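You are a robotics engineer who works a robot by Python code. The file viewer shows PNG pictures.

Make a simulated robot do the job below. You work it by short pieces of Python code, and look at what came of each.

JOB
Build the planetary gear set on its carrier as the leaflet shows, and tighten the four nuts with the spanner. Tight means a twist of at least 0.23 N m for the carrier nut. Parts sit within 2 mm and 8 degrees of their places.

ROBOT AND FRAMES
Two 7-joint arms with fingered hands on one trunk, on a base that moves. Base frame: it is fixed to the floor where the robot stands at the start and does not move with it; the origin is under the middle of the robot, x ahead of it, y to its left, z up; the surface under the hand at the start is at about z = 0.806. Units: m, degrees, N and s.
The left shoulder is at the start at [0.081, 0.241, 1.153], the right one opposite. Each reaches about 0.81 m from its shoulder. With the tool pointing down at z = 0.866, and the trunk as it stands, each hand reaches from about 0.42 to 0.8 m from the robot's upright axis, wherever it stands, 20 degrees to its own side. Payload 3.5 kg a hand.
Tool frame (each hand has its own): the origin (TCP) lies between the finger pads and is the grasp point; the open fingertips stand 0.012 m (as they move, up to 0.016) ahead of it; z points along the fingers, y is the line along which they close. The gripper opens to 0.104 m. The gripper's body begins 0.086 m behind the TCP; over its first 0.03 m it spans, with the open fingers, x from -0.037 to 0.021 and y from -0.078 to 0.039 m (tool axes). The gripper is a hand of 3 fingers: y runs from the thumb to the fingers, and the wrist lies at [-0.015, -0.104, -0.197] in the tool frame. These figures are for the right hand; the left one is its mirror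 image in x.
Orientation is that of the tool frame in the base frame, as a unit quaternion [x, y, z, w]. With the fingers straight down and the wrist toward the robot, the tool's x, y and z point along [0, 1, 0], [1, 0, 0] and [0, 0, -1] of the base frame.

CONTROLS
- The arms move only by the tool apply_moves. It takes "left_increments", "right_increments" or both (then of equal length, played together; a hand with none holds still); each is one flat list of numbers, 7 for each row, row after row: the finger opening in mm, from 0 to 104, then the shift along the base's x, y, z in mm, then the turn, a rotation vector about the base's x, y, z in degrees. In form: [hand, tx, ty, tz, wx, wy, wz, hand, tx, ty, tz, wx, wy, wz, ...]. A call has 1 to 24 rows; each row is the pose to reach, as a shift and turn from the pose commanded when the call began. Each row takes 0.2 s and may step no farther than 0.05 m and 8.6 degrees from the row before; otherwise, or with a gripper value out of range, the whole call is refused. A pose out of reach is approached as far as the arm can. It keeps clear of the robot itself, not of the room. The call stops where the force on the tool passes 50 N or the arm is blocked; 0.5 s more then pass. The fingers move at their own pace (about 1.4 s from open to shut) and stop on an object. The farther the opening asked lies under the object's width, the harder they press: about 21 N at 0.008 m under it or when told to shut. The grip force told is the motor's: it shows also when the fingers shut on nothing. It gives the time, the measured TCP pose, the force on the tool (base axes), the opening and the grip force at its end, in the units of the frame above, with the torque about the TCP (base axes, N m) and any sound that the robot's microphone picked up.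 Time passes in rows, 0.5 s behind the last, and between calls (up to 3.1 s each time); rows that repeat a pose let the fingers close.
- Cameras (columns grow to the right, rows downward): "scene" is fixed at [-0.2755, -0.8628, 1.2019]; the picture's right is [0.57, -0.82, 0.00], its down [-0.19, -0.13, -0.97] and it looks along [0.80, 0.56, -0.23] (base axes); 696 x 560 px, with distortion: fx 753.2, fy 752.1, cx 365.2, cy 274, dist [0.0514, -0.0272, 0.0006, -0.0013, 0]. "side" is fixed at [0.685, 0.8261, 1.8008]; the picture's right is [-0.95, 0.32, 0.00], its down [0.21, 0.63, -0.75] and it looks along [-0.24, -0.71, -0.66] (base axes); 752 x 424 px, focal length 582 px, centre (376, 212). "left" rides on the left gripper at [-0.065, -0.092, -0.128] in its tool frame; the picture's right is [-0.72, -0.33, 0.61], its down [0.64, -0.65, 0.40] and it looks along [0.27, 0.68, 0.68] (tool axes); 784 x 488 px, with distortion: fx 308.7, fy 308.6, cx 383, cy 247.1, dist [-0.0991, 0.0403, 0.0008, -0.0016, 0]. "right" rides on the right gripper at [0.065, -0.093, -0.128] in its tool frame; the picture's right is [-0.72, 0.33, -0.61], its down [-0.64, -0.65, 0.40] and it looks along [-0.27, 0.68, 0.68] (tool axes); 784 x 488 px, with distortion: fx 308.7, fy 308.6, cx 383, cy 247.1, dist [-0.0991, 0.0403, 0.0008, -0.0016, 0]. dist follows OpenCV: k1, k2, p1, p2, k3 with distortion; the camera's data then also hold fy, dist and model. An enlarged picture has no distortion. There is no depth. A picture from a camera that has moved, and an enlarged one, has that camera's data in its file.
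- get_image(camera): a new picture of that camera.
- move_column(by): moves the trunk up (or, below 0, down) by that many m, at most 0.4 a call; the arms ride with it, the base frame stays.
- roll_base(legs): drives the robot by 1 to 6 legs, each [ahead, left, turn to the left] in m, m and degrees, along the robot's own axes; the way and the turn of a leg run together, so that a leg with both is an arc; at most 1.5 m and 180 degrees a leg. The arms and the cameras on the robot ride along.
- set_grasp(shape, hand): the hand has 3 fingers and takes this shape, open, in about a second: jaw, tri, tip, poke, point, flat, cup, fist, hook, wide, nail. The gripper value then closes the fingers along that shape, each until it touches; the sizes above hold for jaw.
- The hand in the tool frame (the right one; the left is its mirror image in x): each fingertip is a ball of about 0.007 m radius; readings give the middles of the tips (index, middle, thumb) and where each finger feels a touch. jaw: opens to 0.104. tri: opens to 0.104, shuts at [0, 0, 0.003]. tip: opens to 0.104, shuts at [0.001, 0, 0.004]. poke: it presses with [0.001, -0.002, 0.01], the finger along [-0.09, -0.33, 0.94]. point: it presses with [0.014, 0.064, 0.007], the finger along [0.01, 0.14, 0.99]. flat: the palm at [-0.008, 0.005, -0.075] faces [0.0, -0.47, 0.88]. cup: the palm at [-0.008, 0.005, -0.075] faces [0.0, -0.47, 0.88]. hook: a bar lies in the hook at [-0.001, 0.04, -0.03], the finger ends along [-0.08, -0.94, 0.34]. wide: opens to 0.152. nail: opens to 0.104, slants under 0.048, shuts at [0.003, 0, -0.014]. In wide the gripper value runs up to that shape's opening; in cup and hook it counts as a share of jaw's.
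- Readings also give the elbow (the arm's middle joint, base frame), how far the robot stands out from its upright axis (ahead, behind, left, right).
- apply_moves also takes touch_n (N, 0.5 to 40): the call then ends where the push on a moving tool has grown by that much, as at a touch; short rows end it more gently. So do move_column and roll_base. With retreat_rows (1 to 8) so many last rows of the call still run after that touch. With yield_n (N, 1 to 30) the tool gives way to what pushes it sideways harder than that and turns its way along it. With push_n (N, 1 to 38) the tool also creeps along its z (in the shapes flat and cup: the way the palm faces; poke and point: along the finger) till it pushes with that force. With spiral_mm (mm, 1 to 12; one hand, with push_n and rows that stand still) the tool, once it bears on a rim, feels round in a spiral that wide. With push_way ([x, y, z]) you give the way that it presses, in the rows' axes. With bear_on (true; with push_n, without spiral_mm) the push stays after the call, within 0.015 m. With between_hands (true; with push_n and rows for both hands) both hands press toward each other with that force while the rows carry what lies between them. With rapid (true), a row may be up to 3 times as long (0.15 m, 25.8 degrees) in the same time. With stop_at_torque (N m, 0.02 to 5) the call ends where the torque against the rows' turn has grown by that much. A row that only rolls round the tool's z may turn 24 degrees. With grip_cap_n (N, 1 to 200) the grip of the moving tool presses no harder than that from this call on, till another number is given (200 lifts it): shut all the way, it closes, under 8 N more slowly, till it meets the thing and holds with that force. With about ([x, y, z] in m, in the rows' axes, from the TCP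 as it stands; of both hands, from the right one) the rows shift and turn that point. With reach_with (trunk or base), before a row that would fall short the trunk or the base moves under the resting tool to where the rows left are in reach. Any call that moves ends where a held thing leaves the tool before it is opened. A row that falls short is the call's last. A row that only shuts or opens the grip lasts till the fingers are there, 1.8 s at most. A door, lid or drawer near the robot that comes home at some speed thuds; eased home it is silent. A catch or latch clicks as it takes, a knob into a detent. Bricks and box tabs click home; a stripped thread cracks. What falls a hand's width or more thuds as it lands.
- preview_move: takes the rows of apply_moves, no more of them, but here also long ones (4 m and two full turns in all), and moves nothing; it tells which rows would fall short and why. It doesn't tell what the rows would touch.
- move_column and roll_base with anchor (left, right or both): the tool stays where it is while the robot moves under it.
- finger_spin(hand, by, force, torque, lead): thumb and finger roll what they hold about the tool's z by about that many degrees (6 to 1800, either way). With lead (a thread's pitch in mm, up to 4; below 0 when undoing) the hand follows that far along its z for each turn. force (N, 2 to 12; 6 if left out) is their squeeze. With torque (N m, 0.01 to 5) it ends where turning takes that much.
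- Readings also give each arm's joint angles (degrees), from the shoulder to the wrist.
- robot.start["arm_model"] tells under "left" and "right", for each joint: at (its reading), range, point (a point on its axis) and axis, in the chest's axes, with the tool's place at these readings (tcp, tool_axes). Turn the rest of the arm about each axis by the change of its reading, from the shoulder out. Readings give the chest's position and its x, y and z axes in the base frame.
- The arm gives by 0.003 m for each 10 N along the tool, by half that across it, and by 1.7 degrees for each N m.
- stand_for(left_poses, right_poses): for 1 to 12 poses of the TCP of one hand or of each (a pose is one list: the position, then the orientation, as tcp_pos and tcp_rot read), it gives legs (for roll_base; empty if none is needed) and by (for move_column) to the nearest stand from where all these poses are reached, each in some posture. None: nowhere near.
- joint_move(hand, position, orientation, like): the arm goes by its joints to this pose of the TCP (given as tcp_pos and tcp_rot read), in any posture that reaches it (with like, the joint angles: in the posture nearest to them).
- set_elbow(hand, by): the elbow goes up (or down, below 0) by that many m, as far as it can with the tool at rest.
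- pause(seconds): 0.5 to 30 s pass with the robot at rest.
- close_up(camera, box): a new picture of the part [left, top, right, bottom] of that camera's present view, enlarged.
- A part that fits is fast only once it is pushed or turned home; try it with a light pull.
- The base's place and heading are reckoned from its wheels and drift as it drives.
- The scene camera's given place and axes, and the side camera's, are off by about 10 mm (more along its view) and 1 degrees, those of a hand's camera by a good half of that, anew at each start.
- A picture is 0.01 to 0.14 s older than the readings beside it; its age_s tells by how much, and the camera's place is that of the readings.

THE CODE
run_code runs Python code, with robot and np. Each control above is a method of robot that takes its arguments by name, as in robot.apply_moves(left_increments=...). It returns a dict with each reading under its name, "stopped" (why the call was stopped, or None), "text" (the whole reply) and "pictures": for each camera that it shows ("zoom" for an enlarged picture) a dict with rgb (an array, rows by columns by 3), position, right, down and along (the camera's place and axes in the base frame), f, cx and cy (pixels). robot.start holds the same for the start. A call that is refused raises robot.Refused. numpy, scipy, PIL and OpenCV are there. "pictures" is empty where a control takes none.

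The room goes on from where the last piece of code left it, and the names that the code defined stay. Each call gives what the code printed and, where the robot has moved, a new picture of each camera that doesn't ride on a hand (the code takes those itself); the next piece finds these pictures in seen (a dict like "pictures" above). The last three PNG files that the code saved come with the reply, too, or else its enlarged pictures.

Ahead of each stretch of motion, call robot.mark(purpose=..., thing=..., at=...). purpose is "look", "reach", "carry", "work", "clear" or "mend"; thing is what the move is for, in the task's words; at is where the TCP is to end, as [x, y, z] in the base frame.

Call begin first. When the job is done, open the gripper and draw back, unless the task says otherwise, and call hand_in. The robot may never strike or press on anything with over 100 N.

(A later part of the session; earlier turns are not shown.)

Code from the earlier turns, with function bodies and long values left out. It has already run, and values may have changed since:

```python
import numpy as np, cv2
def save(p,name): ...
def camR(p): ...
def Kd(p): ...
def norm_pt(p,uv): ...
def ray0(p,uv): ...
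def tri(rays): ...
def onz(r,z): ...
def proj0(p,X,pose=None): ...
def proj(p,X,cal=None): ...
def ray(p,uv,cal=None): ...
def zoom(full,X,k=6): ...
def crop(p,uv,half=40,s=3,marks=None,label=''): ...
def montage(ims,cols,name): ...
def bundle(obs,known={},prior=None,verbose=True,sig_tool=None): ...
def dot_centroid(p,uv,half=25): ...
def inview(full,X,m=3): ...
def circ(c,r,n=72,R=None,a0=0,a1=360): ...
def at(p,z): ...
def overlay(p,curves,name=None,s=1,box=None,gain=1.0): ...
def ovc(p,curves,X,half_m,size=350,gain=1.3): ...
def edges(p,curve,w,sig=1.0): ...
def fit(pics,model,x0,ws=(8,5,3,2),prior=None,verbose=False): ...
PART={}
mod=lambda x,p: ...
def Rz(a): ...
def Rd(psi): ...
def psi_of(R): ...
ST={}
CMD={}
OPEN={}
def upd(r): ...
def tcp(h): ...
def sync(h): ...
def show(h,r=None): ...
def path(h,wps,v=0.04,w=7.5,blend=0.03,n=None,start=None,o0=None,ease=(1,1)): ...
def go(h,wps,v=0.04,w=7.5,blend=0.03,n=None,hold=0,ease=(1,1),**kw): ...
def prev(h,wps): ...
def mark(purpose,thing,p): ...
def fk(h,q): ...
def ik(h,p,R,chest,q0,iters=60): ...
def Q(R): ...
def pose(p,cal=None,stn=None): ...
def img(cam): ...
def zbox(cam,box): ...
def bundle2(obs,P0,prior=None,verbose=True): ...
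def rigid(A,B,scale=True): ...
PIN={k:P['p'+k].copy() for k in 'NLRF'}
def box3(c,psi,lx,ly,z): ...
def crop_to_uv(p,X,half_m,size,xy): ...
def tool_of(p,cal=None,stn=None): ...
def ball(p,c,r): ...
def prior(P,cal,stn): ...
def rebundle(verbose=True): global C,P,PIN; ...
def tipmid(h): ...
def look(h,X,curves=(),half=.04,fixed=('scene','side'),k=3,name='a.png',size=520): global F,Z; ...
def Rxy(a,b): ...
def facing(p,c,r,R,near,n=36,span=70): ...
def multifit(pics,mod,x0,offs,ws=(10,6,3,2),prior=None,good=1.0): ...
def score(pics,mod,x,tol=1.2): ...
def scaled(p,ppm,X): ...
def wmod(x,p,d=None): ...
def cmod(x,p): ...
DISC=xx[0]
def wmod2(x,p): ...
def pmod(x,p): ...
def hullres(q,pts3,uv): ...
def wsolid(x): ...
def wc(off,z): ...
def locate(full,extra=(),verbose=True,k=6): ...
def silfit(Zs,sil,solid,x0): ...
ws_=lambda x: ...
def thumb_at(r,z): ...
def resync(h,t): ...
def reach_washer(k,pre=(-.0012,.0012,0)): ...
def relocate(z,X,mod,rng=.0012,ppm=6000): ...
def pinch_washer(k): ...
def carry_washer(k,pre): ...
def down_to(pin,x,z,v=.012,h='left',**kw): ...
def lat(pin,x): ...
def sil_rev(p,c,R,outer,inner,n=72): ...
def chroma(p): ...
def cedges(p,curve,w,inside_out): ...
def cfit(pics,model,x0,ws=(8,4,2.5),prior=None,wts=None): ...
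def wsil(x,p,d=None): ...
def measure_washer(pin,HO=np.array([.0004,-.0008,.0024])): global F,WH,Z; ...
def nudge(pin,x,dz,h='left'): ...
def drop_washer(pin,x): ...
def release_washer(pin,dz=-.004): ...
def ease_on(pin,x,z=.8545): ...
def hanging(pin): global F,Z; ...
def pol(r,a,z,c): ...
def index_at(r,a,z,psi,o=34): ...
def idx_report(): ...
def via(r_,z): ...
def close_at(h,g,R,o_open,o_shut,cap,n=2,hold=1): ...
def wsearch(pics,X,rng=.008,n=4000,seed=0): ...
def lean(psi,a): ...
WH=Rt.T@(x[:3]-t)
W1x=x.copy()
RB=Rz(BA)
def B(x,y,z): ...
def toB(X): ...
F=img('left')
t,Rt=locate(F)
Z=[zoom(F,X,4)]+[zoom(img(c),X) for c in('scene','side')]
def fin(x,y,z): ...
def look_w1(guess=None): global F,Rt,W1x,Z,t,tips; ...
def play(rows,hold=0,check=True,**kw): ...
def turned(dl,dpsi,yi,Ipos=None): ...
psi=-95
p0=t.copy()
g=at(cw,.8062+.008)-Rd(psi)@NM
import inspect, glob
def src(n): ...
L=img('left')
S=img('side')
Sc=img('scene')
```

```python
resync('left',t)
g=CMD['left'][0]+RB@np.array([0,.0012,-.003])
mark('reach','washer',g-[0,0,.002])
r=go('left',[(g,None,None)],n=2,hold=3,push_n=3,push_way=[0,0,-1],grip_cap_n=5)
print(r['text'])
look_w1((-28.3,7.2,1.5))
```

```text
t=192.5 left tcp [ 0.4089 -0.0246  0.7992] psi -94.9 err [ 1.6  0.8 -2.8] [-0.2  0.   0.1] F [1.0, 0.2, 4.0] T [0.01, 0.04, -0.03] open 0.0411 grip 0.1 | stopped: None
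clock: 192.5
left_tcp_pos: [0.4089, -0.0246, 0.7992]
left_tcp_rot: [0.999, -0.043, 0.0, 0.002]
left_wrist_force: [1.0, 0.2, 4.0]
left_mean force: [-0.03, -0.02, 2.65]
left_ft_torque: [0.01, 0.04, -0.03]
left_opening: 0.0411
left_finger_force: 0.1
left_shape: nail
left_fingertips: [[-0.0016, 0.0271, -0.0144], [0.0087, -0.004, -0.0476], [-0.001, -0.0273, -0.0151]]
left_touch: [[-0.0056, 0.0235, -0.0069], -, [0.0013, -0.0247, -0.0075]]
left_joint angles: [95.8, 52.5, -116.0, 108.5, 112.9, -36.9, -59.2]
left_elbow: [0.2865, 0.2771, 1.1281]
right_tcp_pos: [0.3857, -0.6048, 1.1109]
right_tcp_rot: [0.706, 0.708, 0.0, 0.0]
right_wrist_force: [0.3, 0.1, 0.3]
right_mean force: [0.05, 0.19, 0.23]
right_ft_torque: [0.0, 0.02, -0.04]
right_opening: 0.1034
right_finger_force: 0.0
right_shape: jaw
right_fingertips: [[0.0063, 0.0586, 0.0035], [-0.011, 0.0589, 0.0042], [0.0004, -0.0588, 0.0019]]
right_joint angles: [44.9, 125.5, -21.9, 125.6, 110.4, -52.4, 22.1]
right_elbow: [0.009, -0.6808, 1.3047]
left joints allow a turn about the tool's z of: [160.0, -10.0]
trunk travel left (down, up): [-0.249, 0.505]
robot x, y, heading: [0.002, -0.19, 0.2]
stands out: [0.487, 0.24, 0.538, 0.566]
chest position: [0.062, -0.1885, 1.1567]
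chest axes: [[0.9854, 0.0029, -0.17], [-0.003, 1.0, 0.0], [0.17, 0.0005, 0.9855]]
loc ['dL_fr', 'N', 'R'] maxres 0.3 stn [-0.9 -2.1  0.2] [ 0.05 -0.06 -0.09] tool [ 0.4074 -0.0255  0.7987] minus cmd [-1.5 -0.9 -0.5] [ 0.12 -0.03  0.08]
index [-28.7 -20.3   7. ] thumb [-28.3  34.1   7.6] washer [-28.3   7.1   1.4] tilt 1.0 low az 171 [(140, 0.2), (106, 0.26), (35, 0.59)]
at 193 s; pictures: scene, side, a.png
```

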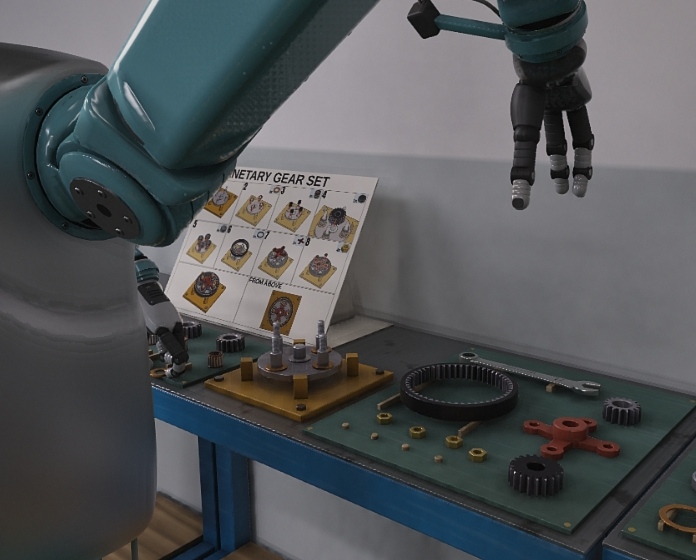

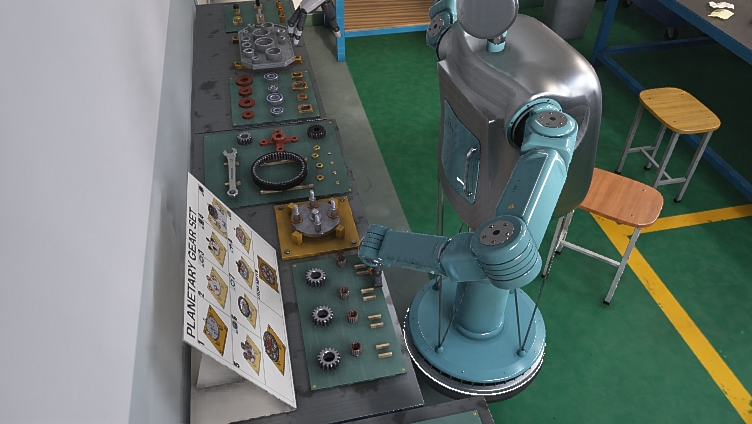

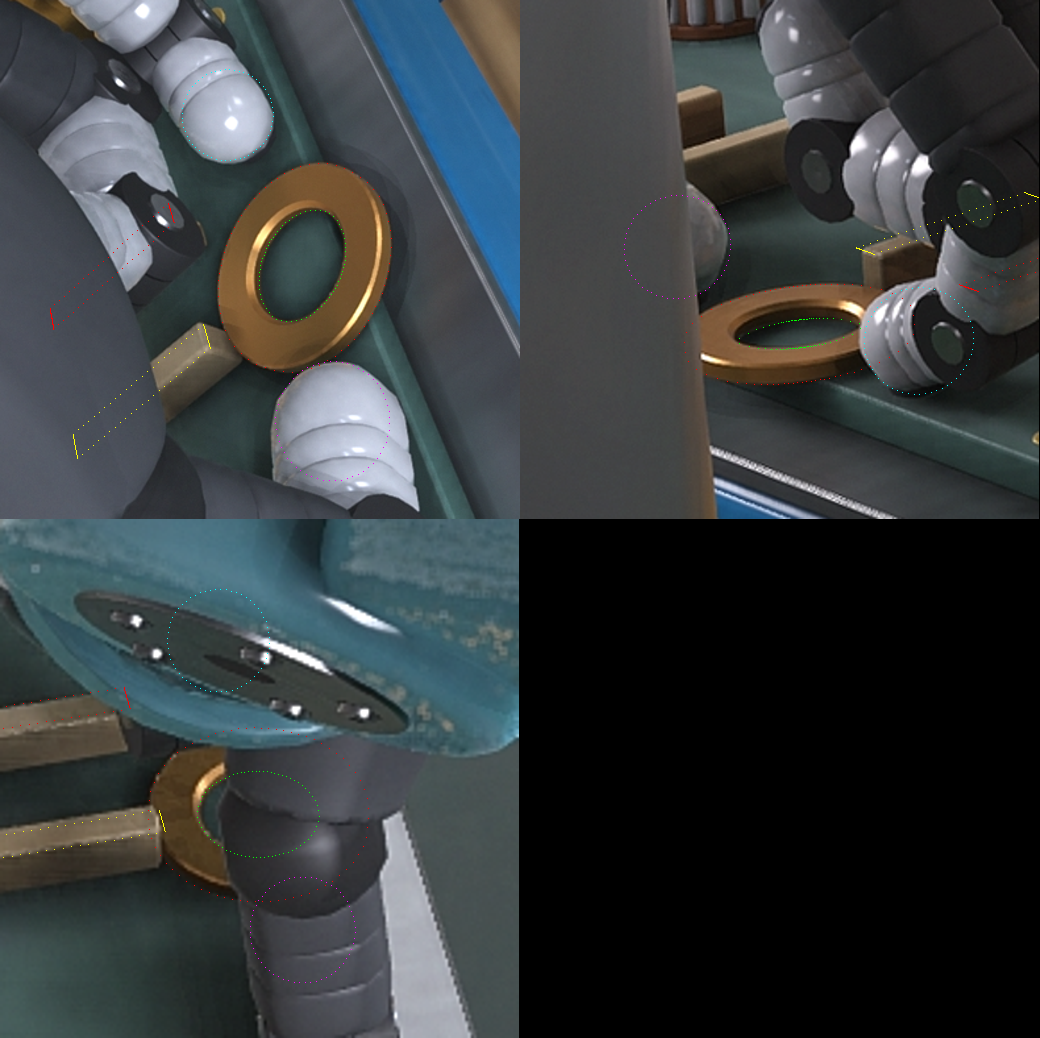

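```python
rows=np.zeros((3,7))
r=play({'left':rows},push_n=3,push_way=[0,0,-1],grip_cap_n=5)
print(ST['left_fingertips'],r.get('left_touch'),r.get('left_mean force'))
look_w1((-28.3,7.2,2.5))
```

```text
t=193.6 left tcp [ 0.4083 -0.0257  0.8009] psi -94.9 err [-0.6 -1.1  1.7] [0. 0. 0.] F [0.4, 0.0, 1.9] T [-0.03, 0.03, 0.01] open 0.0242 grip 5.0 | stopped: None
[[-0.0026, 0.0185, -0.0129], [0.0087, -0.004, -0.0476], [-0.0015, -0.0231, -0.0141]] [[-0.0043, 0.0129, -0.0066], None, [0.0002, -0.0172, -0.0074]] [0.15, -0.62, 2.93]
loc ['dL_fr', 'N', 'R'] maxres 0.8 stn [-0.7 -0.9 -1. ] [ 0.12 -0.04  0.  ] tool [ 0.4066 -0.0259  0.7995] minus cmd [-1.7 -0.2 -1.4] [ 0.14 -0.03  0.1 ]
index [-30.6 -12.2   6.2] thumb [-29.7  29.4   7.3] washer [-28.7   8.8   1.4] tilt 0.8 low az 160 [(120, 0.24), (77, 0.11), (26, 1.04)]
at 194 s; pictures: scene, side, a.png
```

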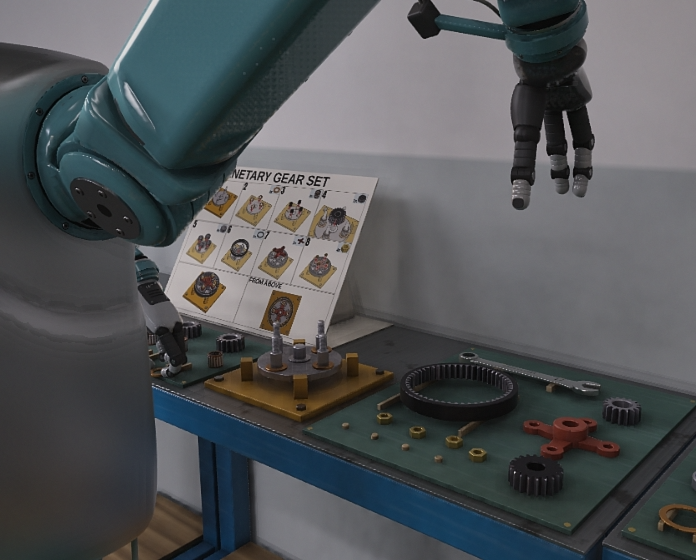

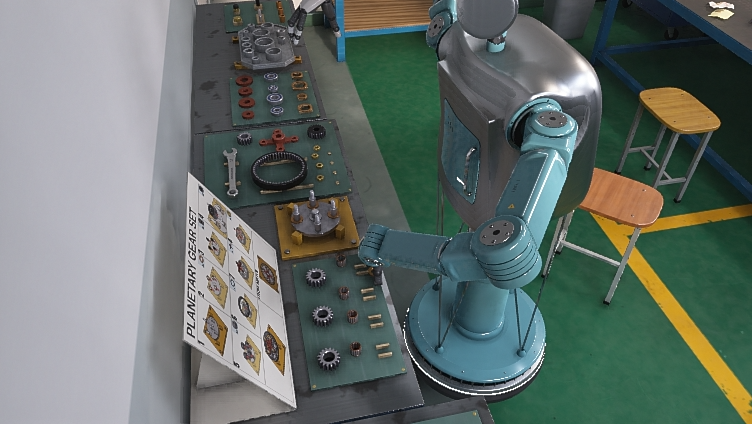

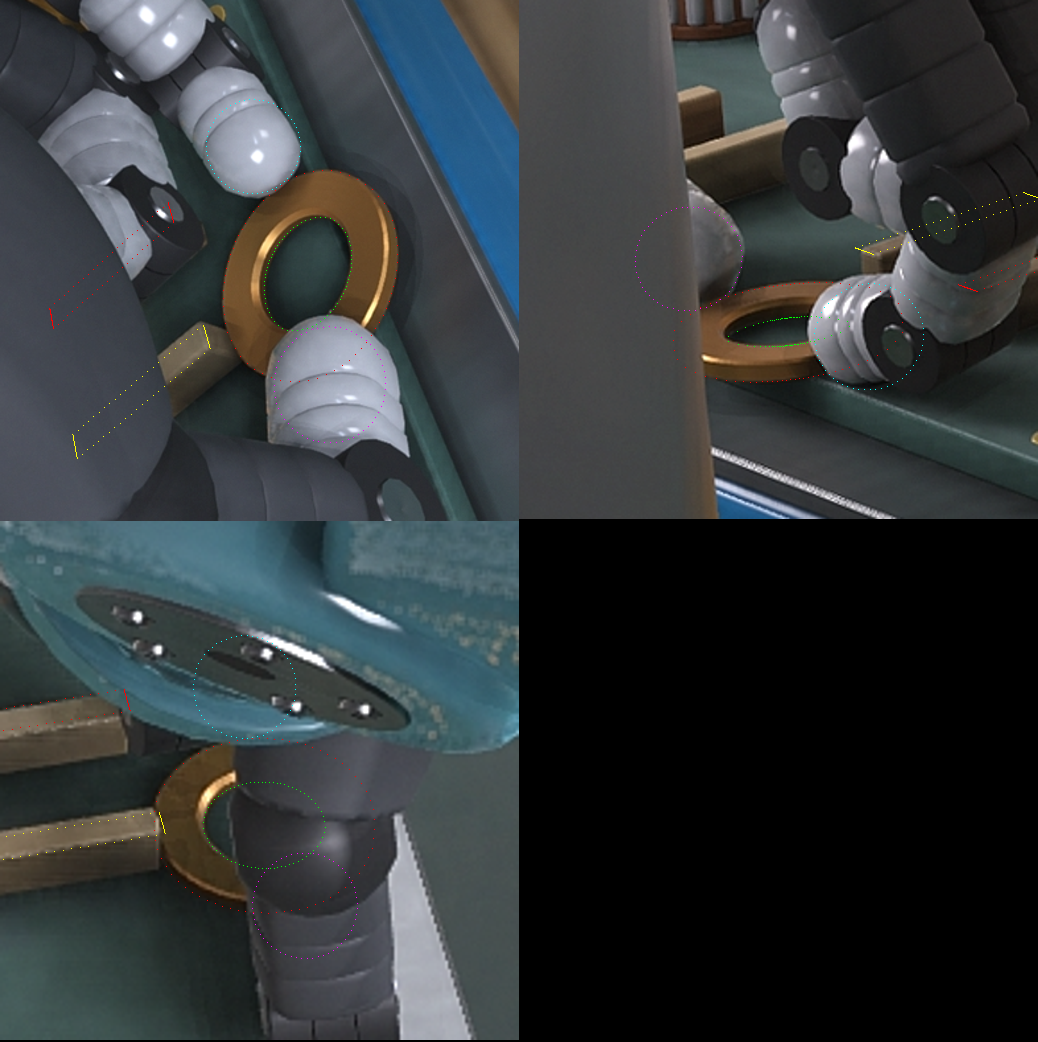

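```python
resync('left',t)
mark('carry','washer',at(PIN['L'],.856))
r=go('left',[(CMD['left'][0]+[0,0,.010],None,None)],n=3)
print(ST['left_fingertips'],r.get('left_touch'))
look_w1((-28.7,8.8,10.5))
```

```text
t=194.7 left tcp [ 0.4076 -0.0263  0.8076] psi -94.8 err [ 1.  -0.4 -1.9] [0.  0.  0.1] F [0.6, -0.5, 0.0] T [0.02, -0.01, 0.04] open 0.0229 grip 2.7 | stopped: None
[[-0.0029, 0.0193, -0.0128], [0.0084, -0.0029, -0.055], [-0.0019, -0.0209, -0.0135]] [[-0.0004, 0.0142, -0.0067], None, [-0.0014, -0.0159, -0.0068]]
loc ['dL_fr', 'N', 'R'] maxres 0.3 stn [-0.2 -2.   0. ] [ 0.05 -0.01 -0.07] tool [ 0.4066 -0.026   0.8081] minus cmd [ 0.  -0.  -1.4] [ 0.19 -0.03 -0.02]
index [-30.9 -13.1  14.7] thumb [-30.   27.1  15.4] washer [-29.5   7.9   9.6] tilt 4.3 low az -163 [(109, 0.16), (95, 0.19), (40, 0.37)]
at 195 s; pictures: scene, side, a.png
```

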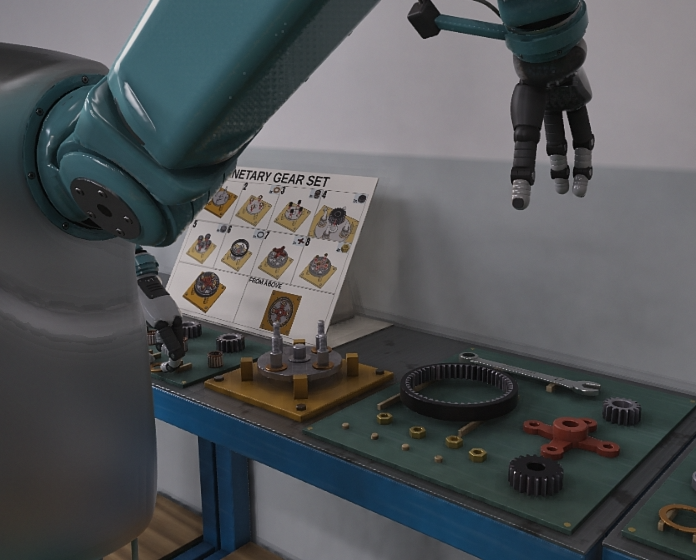

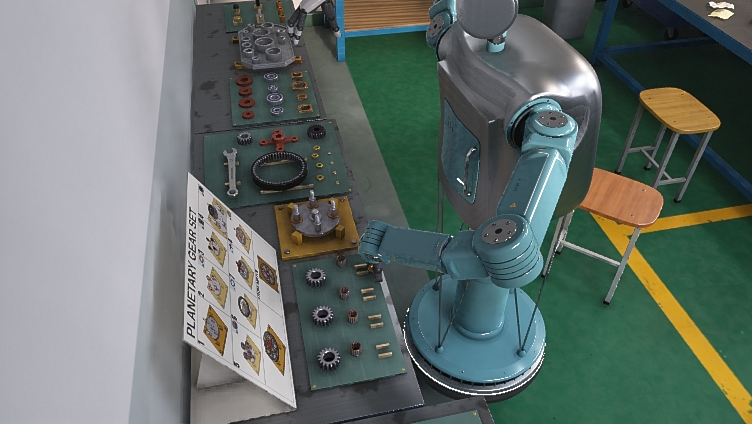

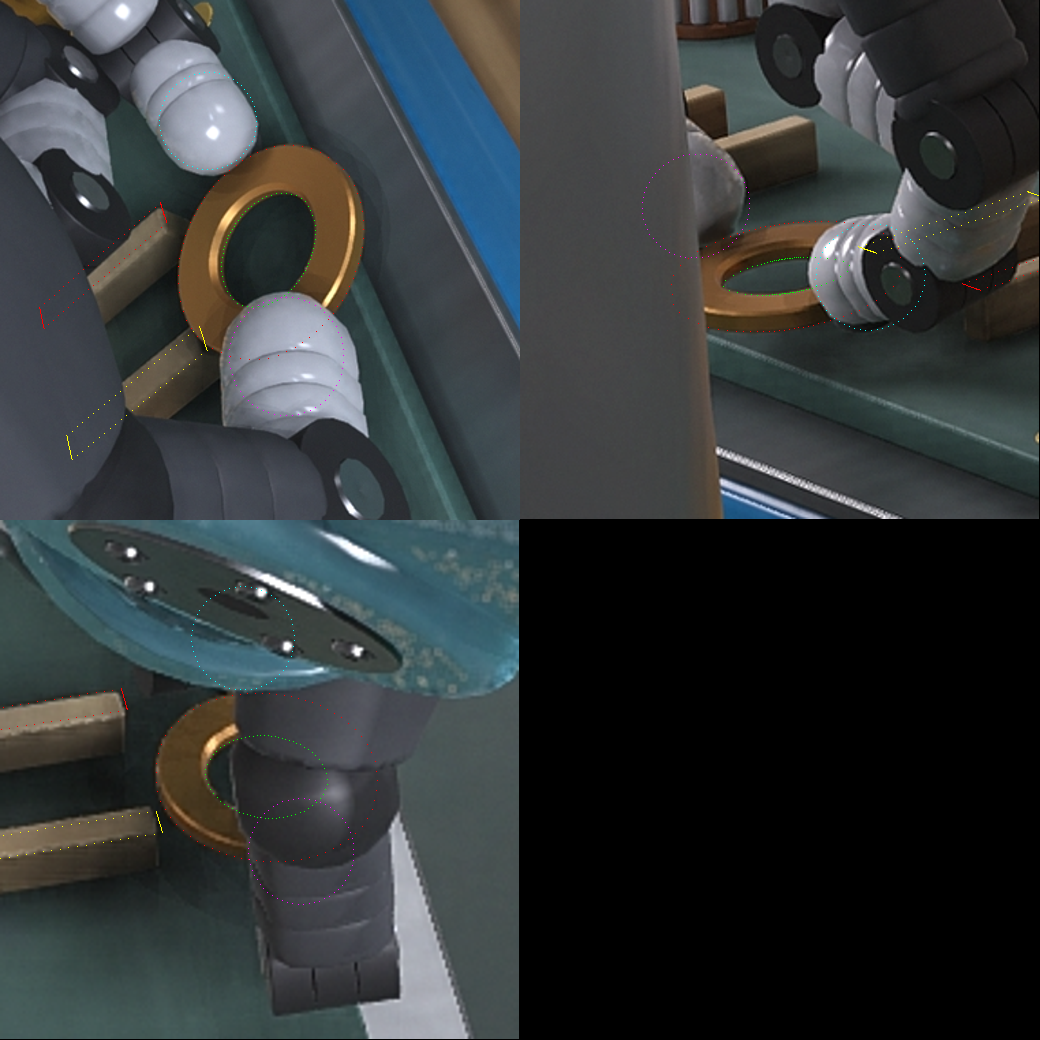

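```python
resync('left',t); HOn=Rt.T@(W1x[:3]-t); print(HOn*1000)
pin=PIN['L']; psi=-25; g=at(pin,pin[2]+.008)-Rd(psi)@HOn; p0=CMD['left'][0]
rows=path('left',[(at(p0,.84)+[.008,0,0],None,None),(at(p0,.897)+[.035,-.04,0],-70,None),(at(g,.899),psi,None),(g,psi,None)],v=.02,w=6,blend=.03)
print(len(rows))
r=play({'left':rows})
print(ST['left_fingertips'],r.get('left_touch'))
x=measure_washer(pin,HOn)
```

```text
[-1.5206 -1.6866 -7.7364]
18
t=198.6 left tcp [ 0.5066 -0.1669  0.8826] psi -25.1 err [ 1.6 -0.8  0.6] [-0.1  0.1 -0.1] F [0.0, 0.6, -0.6] T [-0.01, -0.01, 0.0] open 0.0231 grip 3.5 | stopped: None
[[-0.0032, 0.0178, -0.0131], [0.009, -0.0032, -0.0541], [-0.0019, -0.0205, -0.0147]] [[-0.0008, 0.0137, -0.0067], None, [-0.0019, -0.016, -0.007]]
loc ['N', 'R', 'F'] maxres 0.3 stn [-0.  -0.  -0.7] [0.04 0.01 0.05] tool [ 0.5062 -0.1665  0.8817] minus cmd [ 1.2 -0.4 -0.3] [-0.05  0.15 -0.18]
[(5, 2.99), (91, 0.21), (113, 0.33)] in tool [-1.8 -1.9 -8.4] tilt [ 4.1 -0.2] pin minus part [-0.96  0.53 -8.41] z 0.8901
at 199 s; pictures: scene, side, a.png
```

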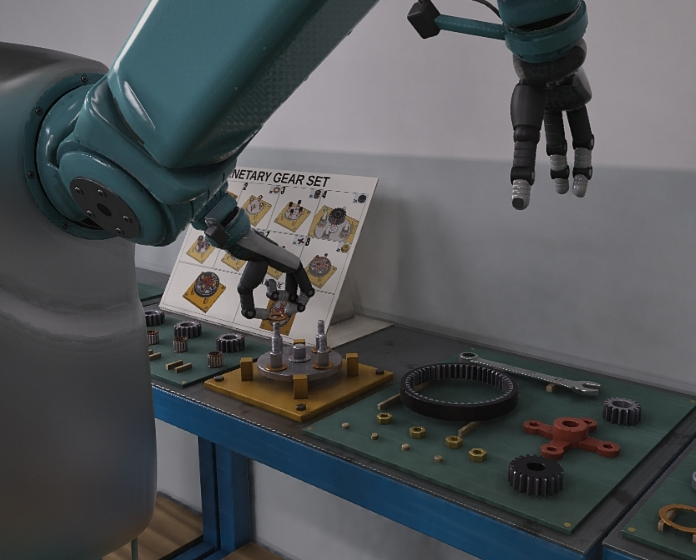

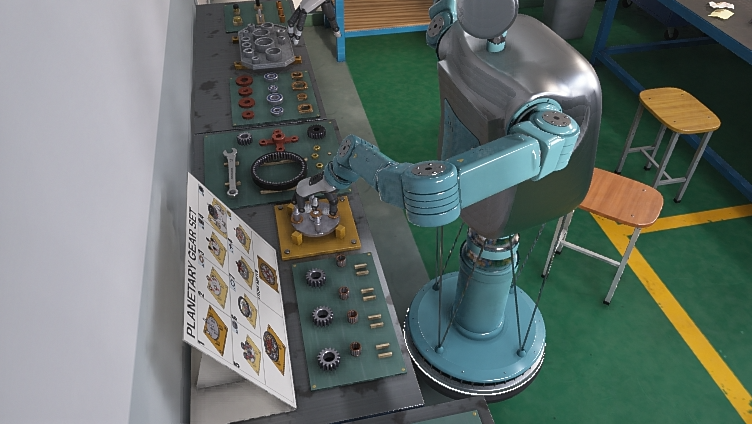

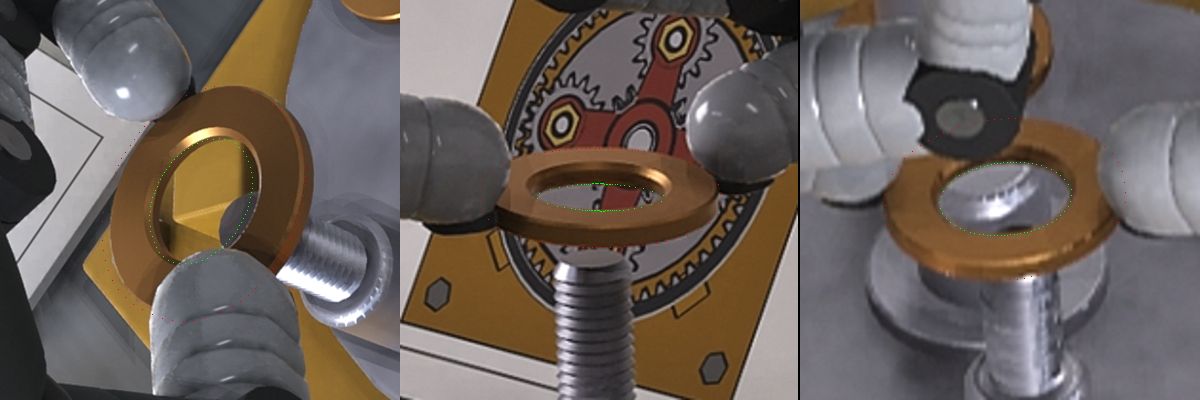

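```python
HOn=WH.copy()
r=down_to(pin+[-.0006,-.0004,0],x,.8645,v=.008)
x=measure_washer(pin,HOn); print(r.get('left_touch'))
save(Z[1],'b.png')
```

```text
t=200.2 left tcp [ 0.5048 -0.1655  0.8556] psi -25.2 err [ 0.2  0.9 -0.5] [-0.1  0.1 -0.2] F [-0.2, 0.8, 0.2] T [0.0, 0.02, 0.0] open 0.0231 grip 2.6 | stopped: None
loc ['N', 'L', 'R', 'F'] maxres 0.7 stn [ 0.7 -0.8 -0. ] [-0.01 -0.08  0.04] tool [ 0.5041 -0.1654  0.8556] minus cmd [-0.5  1.  -0.5] [-0.1   0.15 -0.22]
[(67, 0.27), (35, 1.58), (99, 0.35)] in tool [-2.5 -2.2 -7.9] tilt [ 5.1 -0.1] pin minus part [ 1.75 -0.09 18.22] z 0.8635
[[-0.0011, 0.0141, -0.0072], None, [-0.0021, -0.0157, -0.0072]]
at 200 s; pictures: scene, side, a.png, b.png
```

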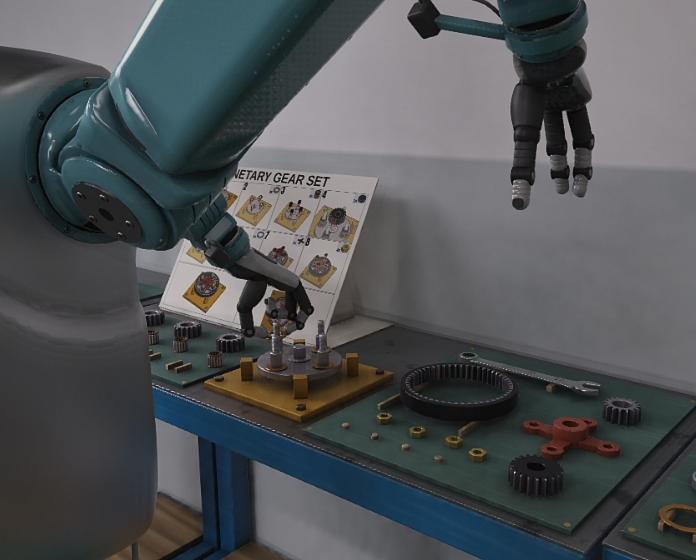

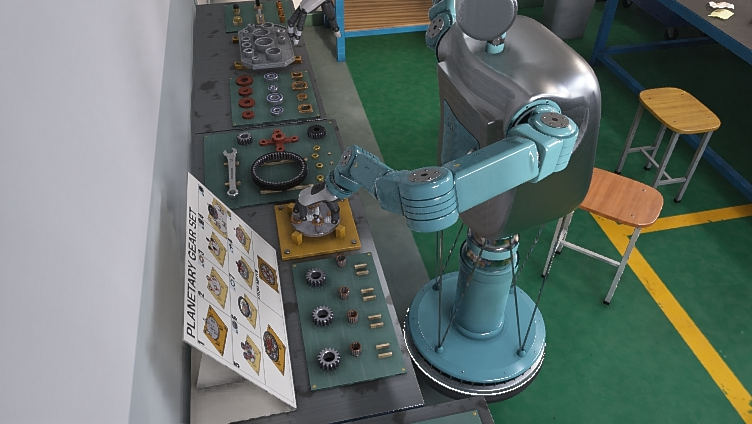

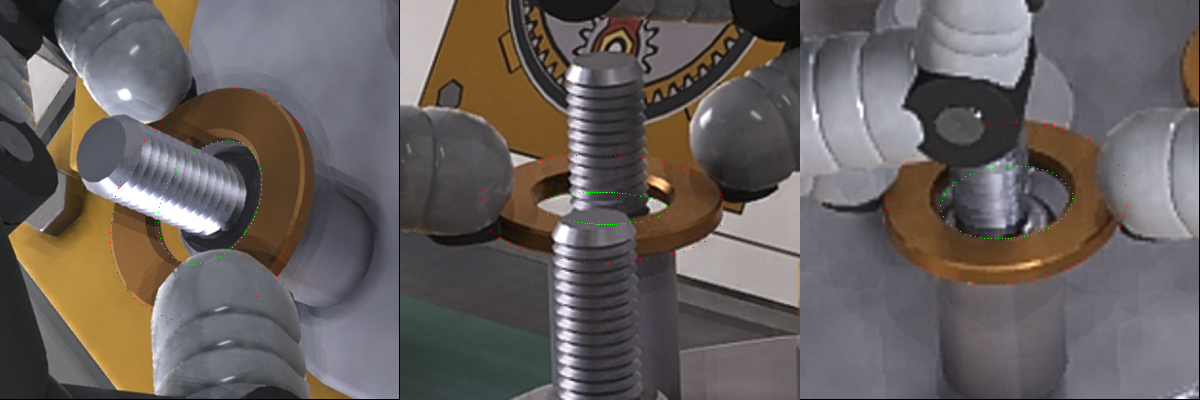

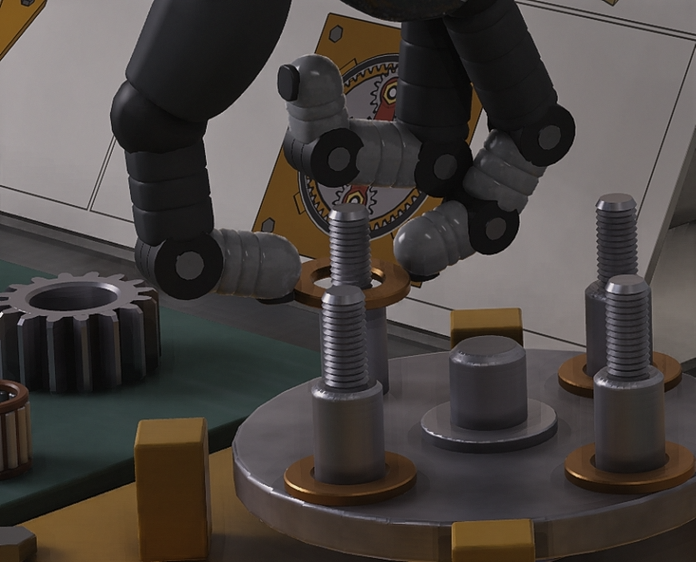

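```python
r=go('left',[(CMD['left'][0]+[.0013,-.0003,-.0002],None,None)],n=1)
x=measure_washer(pin,HOn); tt,Rtt=tool_of(F); print('by tool',lat(pin,tt+Rtt@np.array([-.0016,-.0018,-.008])))
pinc=[circ(at(pin,.8593),.008),circ(at(pin,.8603),.007),circ(pin,.004)]
montage([ovc(q,wsil(x,q)+pinc,x[:3],.02,size=520) for q in Z],3,'a.png')
```

```text
t=200.5 left tcp [ 0.5052 -0.1655  0.8562] psi -25.1 err [-0.2  0.2  0.8] [-0.2  0.  -0.1] F [0.2, -0.2, 0.0] T [-0.04, -0.01, 0.0] open 0.0231 grip 3.3 | stopped: None
loc ['N', 'L', 'R', 'F'] maxres 0.7 stn [ 0.6  0.1 -0.5] [ 0.   -0.06 -0.  ] tool [ 0.5057 -0.1655  0.8554] minus cmd [0.3 0.2 0. ] [-0.07  0.06 -0.17]
[(68, 0.38), (35, 0.32), (96, 0.27)] in tool [-2.5 -2.4 -8. ] tilt [ 3.8 -0.2] pin minus part [ 0.33 -0.01 18.3 ] z 0.8634
by tool [-0.59 -0.59 18.27]
at 201 s; pictures: scene, side, a.png
```

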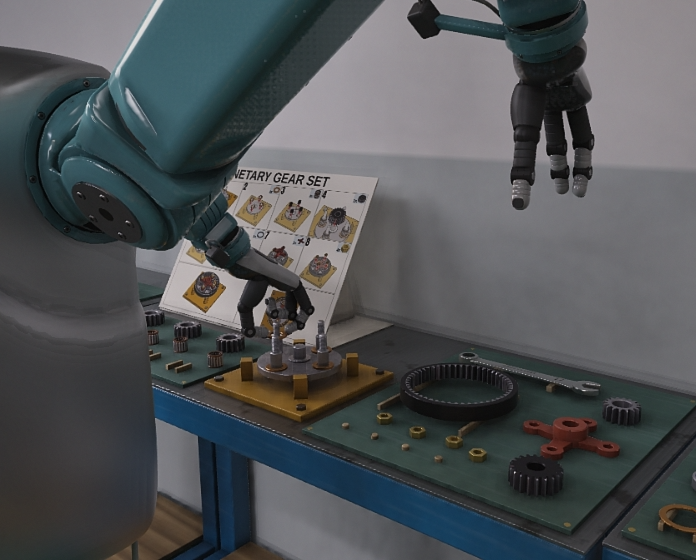

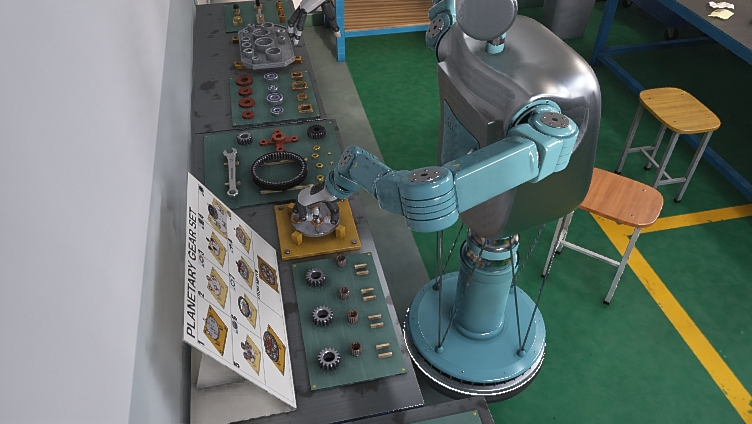

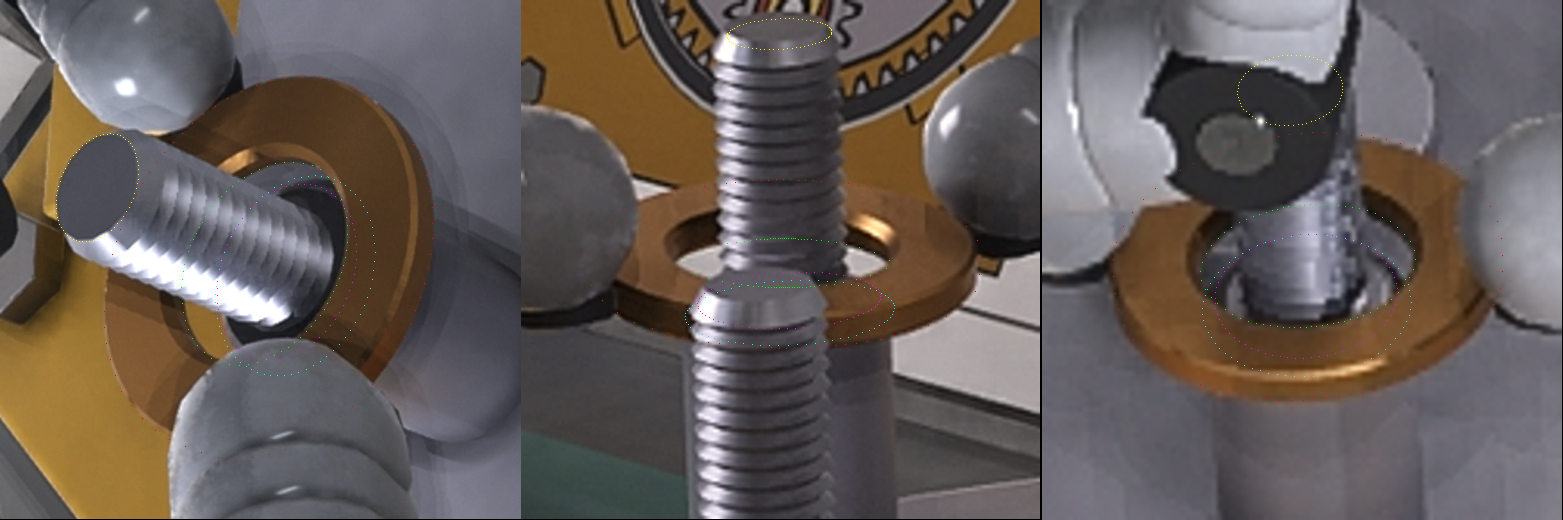

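```python
r=go('left',[(CMD['left'][0]+[0,0,-.0052],None,None)],n=4,hold=1)
print(r.get('left_touch'),r.get('left_mean force'))
x=measure_washer(pin,np.array([-.0025,-.0024,-.008]))
montage([ovc(q,wsil(x,q)+pinc,x[:3],.025,size=520) for q in Z],3,'a.png')
```

```text
t=201.6 left tcp [ 0.5071 -0.1656  0.8508] psi -25.2 err [ 1.4 -0.1  0.6] [-0.2  0.  -0.2] F [-1.2, -0.5, -0.4] T [-0.03, 0.01, -0.01] open 0.0231 grip 3.2 | stopped: None
[[-0.0008, 0.0137, -0.0069], None, [-0.0014, -0.0168, -0.0074]] None
loc ['N', 'L', 'R', 'F'] maxres 0.7 stn [-0.1 -0.4 -0.6] [ 0.01 -0.04 -0.03] tool [ 0.5058 -0.1657  0.8505] minus cmd [ 0.  -0.2  0.2] [-0.09  0.1  -0.2 ]
[(72, 0.83), (35, 0.37), (95, 0.45)] in tool [-2.3 -2.3 -7.8] tilt [ 4.  -0.3] pin minus part [ 0.08  0.02 23.39] z 0.8583
at 202 s; pictures: scene, side, a.png
```

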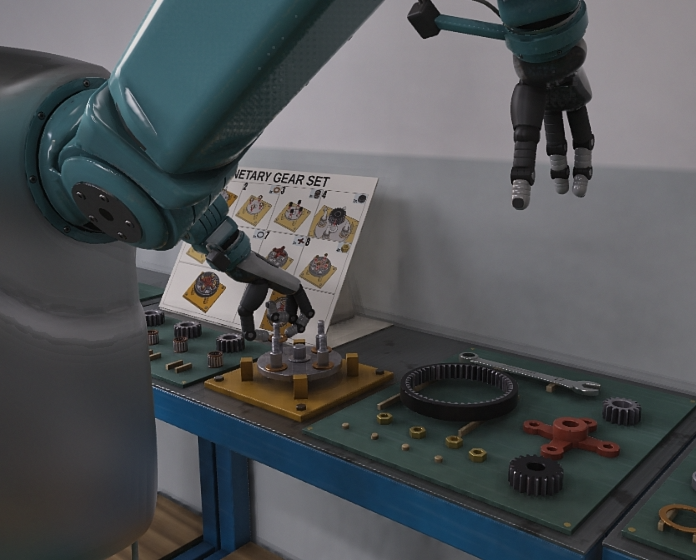

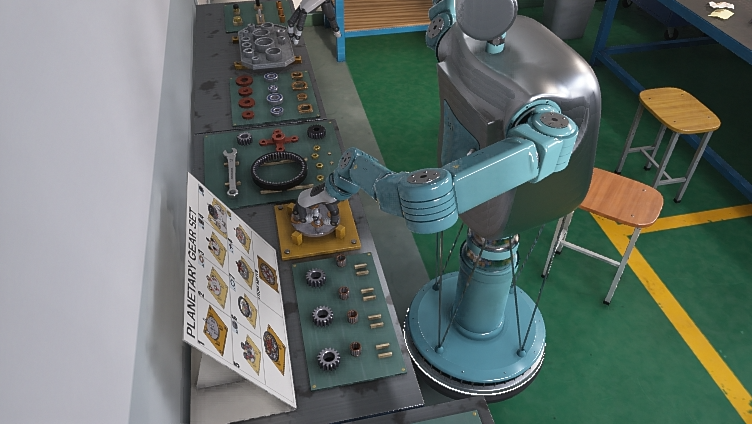

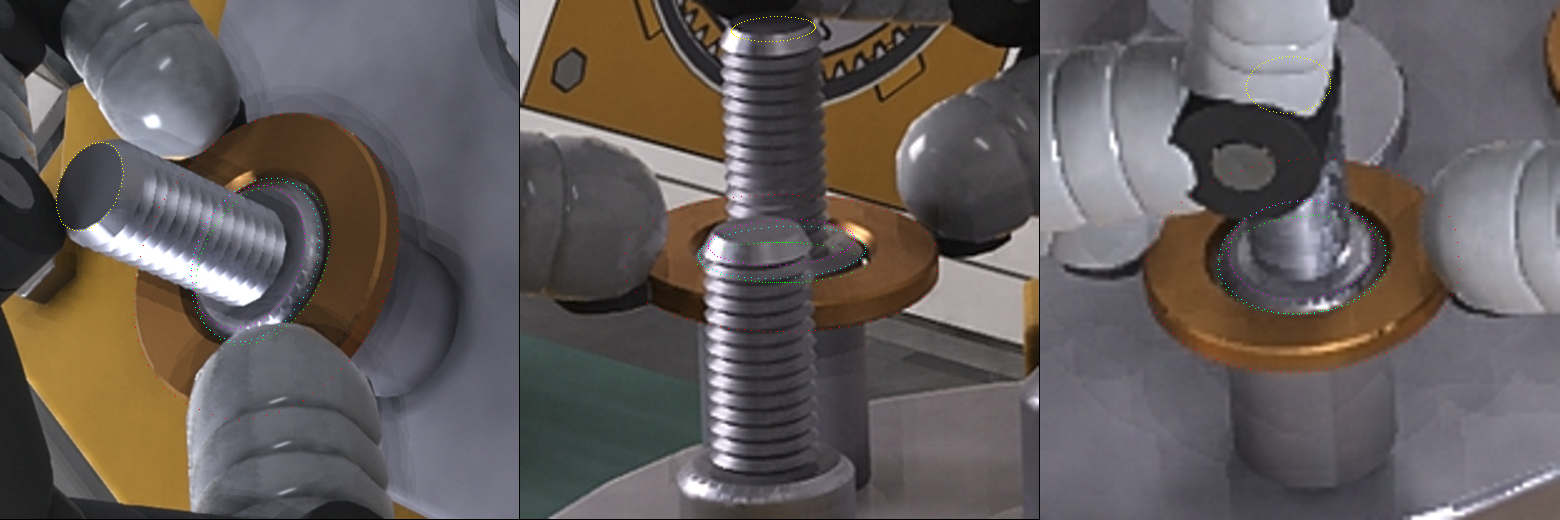

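```python
p0=CMD['left'][0]; mark('clear','washer',p0+[0,0,.045])
rows=np.vstack([[38,0,0,0,0,0,0],[38,0,0,0,0,0,0],path('left',[(p0+[0,0,.045],None,44)],v=.02,o0=38)])
r=play({'left':rows})
X=at(pin,DISC+.0015); Zs=[zoom(img(c),X) for c in('scene','side')]
x,info=cfit(Zs,wsil,[*X,0,0],ws=(7,4,2.5)); print('seated?',info,((x[:3]-X)*1000).round(1),np.degrees(x[3:]*10).round(1))
montage([ovc(q,wsil([*X,0,0],q),X+[0,0,.01],.06,size=600) for q in Zs],2,'b.png')
```

```text
t=204.1 left tcp [ 0.5056 -0.1652  0.8946] psi -25.2 err [-0.2  0.5 -0.9] [-0.2  0.  -0.2] F [-0.8, -0.1, -0.2] T [-0.01, 0.0, 0.0] open 0.044 grip 0.1 | stopped: None
seated? [(28, 0.25), (100, 0.29)] [-0.1  0.3  0.1] [-0.1  0.2]
at 204 s; pictures: scene, side, b.png
```

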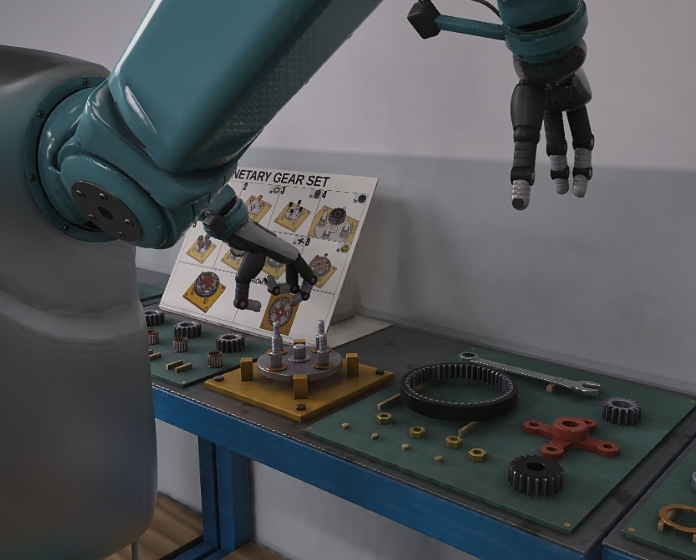

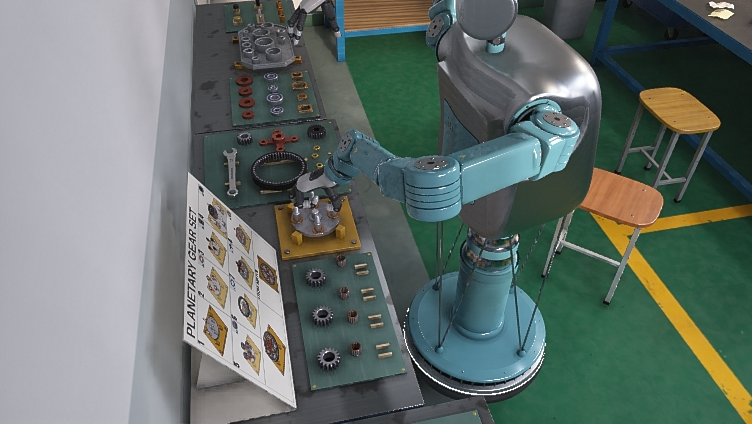

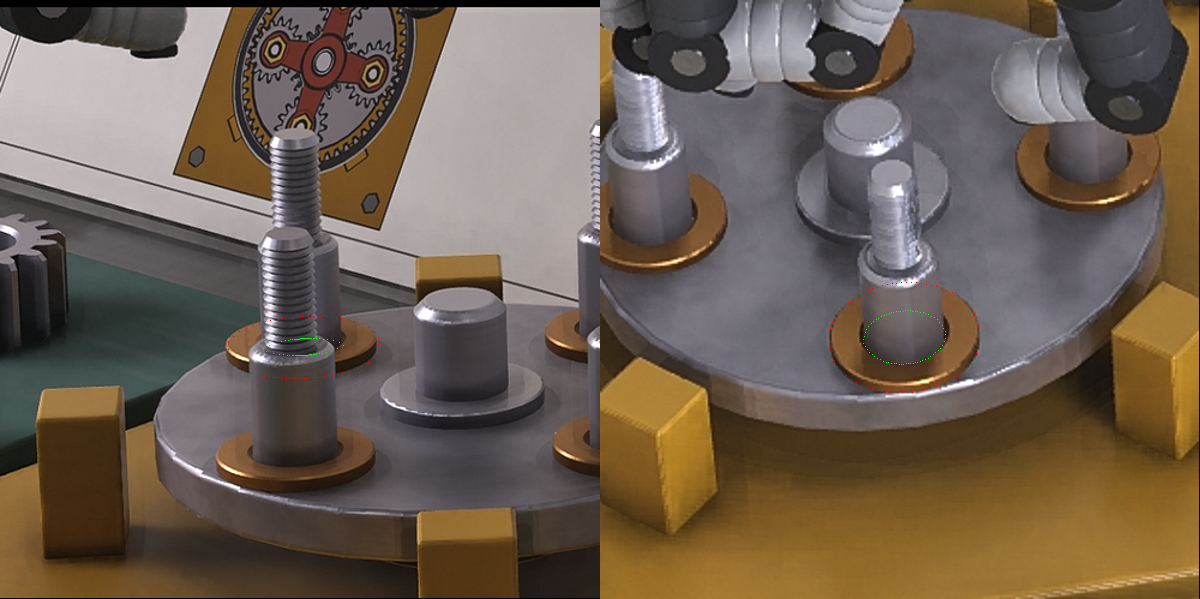

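```python
print({k:np.round(v,4) for k,v in PART.items()})
PART['b1'][:2]=[.4737,-.0702]
FS=img('side'); FC=img('scene')
def bmod(x,p):
    c=np.array(x[:3]); R=Rxy(x[3]*10,x[4]*10) if len(x)>3 else np.eye(3)
    return [circ(c,.011,48,R),circ(c,.0085,48,R),facing(p,c-R[:,2]*.02,.011,R,True)]
ims=[]
for k in('b1','b2','b3','b4'):
    X=PART[k][:3]
    for f in(FS,FC):
        z=zoom(f,X); ims.append(ovc(z,bmod(X,z),X-[0,0,.01],.022,size=380))
montage(ims,4,'a.png')
```

```text
{'w1': array([ 0.4339, -0.0347,  0.8167,  0.015 ,  0.0082]), 'w2': array([0.4406, 0.0401, 0.8168, 0.015 , 0.0082]), 'w3': array([0.4473, 0.115 , 0.8168, 0.015 , 0.0082]), 'w4': array([0.4539, 0.1898, 0.8167, 0.0149, 0.0082]), 'b1': array([ 0.4757, -0.0382,  0.8256,  0.011 ,  0.0084]), 'b2': array([0.4918, 0.0259, 0.8256, 0.011 , 0.0085]), 'b3': array([0.4916, 0.0935, 0.8256, 0.011 , 0.0085]), 'b4': array([0.5078, 0.1733, 0.8256, 0.0109, 0.0085]), 'g1': array([ 0.5402, -0.0353,  0.8253,  0.0114]), 'g2': array([0.5514, 0.0742, 0.8253, 0.0114]), 'g3': array([0.5649, 0.1809, 0.8253, 0.0114]), 'ring': array([ 0.5452, -0.4357,  0.8326,  0.0727])}
at 204 s; pictures: a.png
```

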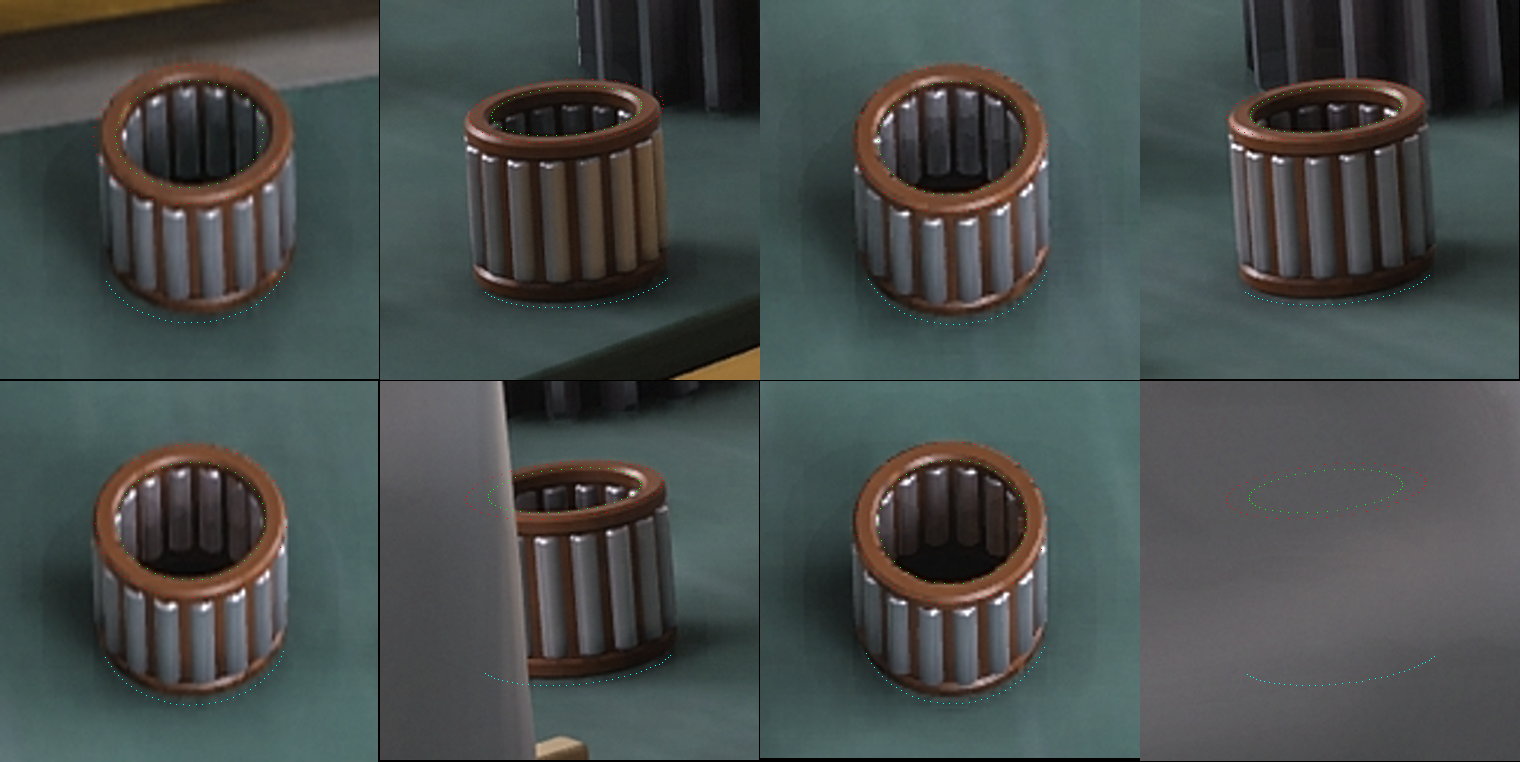

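```python
BS=[.011,.0085,.0095,.002]
def bsil(x,p,d=None):
    ro,ri,h,tk=BS if d is None else d; c=.0005
    return sil_rev(p,x[:3],Rxy(x[3]*10,x[4]*10),[(ro-c,h),(ro,h-c),(ro,c-h),(ro-c,-h)],[(ri+c,h),(ri,h-c),(ri,h-tk+c),(ri+c,h-tk)])
ims=[]
for k in('b1','b2'):
    X=at(PART[k],.8162); Zs=[zoom(f,X) for f in(FS,FC)]
    mod=lambda x,p:bsil([x[0],x[1],x[2],0,0],p,[x[3],x[4],x[5],x[6]])
    x,info=cfit(Zs,mod,[*X,.011,.0085,.0097,.002],ws=(7,4,2.5),prior=lambda x:[(x[6]-.002)/.0005])
    print(k,(x*1000).round(2),info,'bottom',x[2]-x[5])
    ims+=[ovc(z,mod(x,z),X,.02,size=450) for z in Zs]
montage(ims,2,'a.png')
```

```text
b1 [472.73 -70.61 816.2   10.77   8.67   9.66   2.19] [(104, 0.23), (35, 0.19)] bottom 0.8065357781352054
b2 [491.83  25.39 816.18  10.72   8.62   9.75   2.23] [(98, 0.29), (60, 0.25)] bottom 0.8064283478132275
at 204 s; pictures: a.png
```

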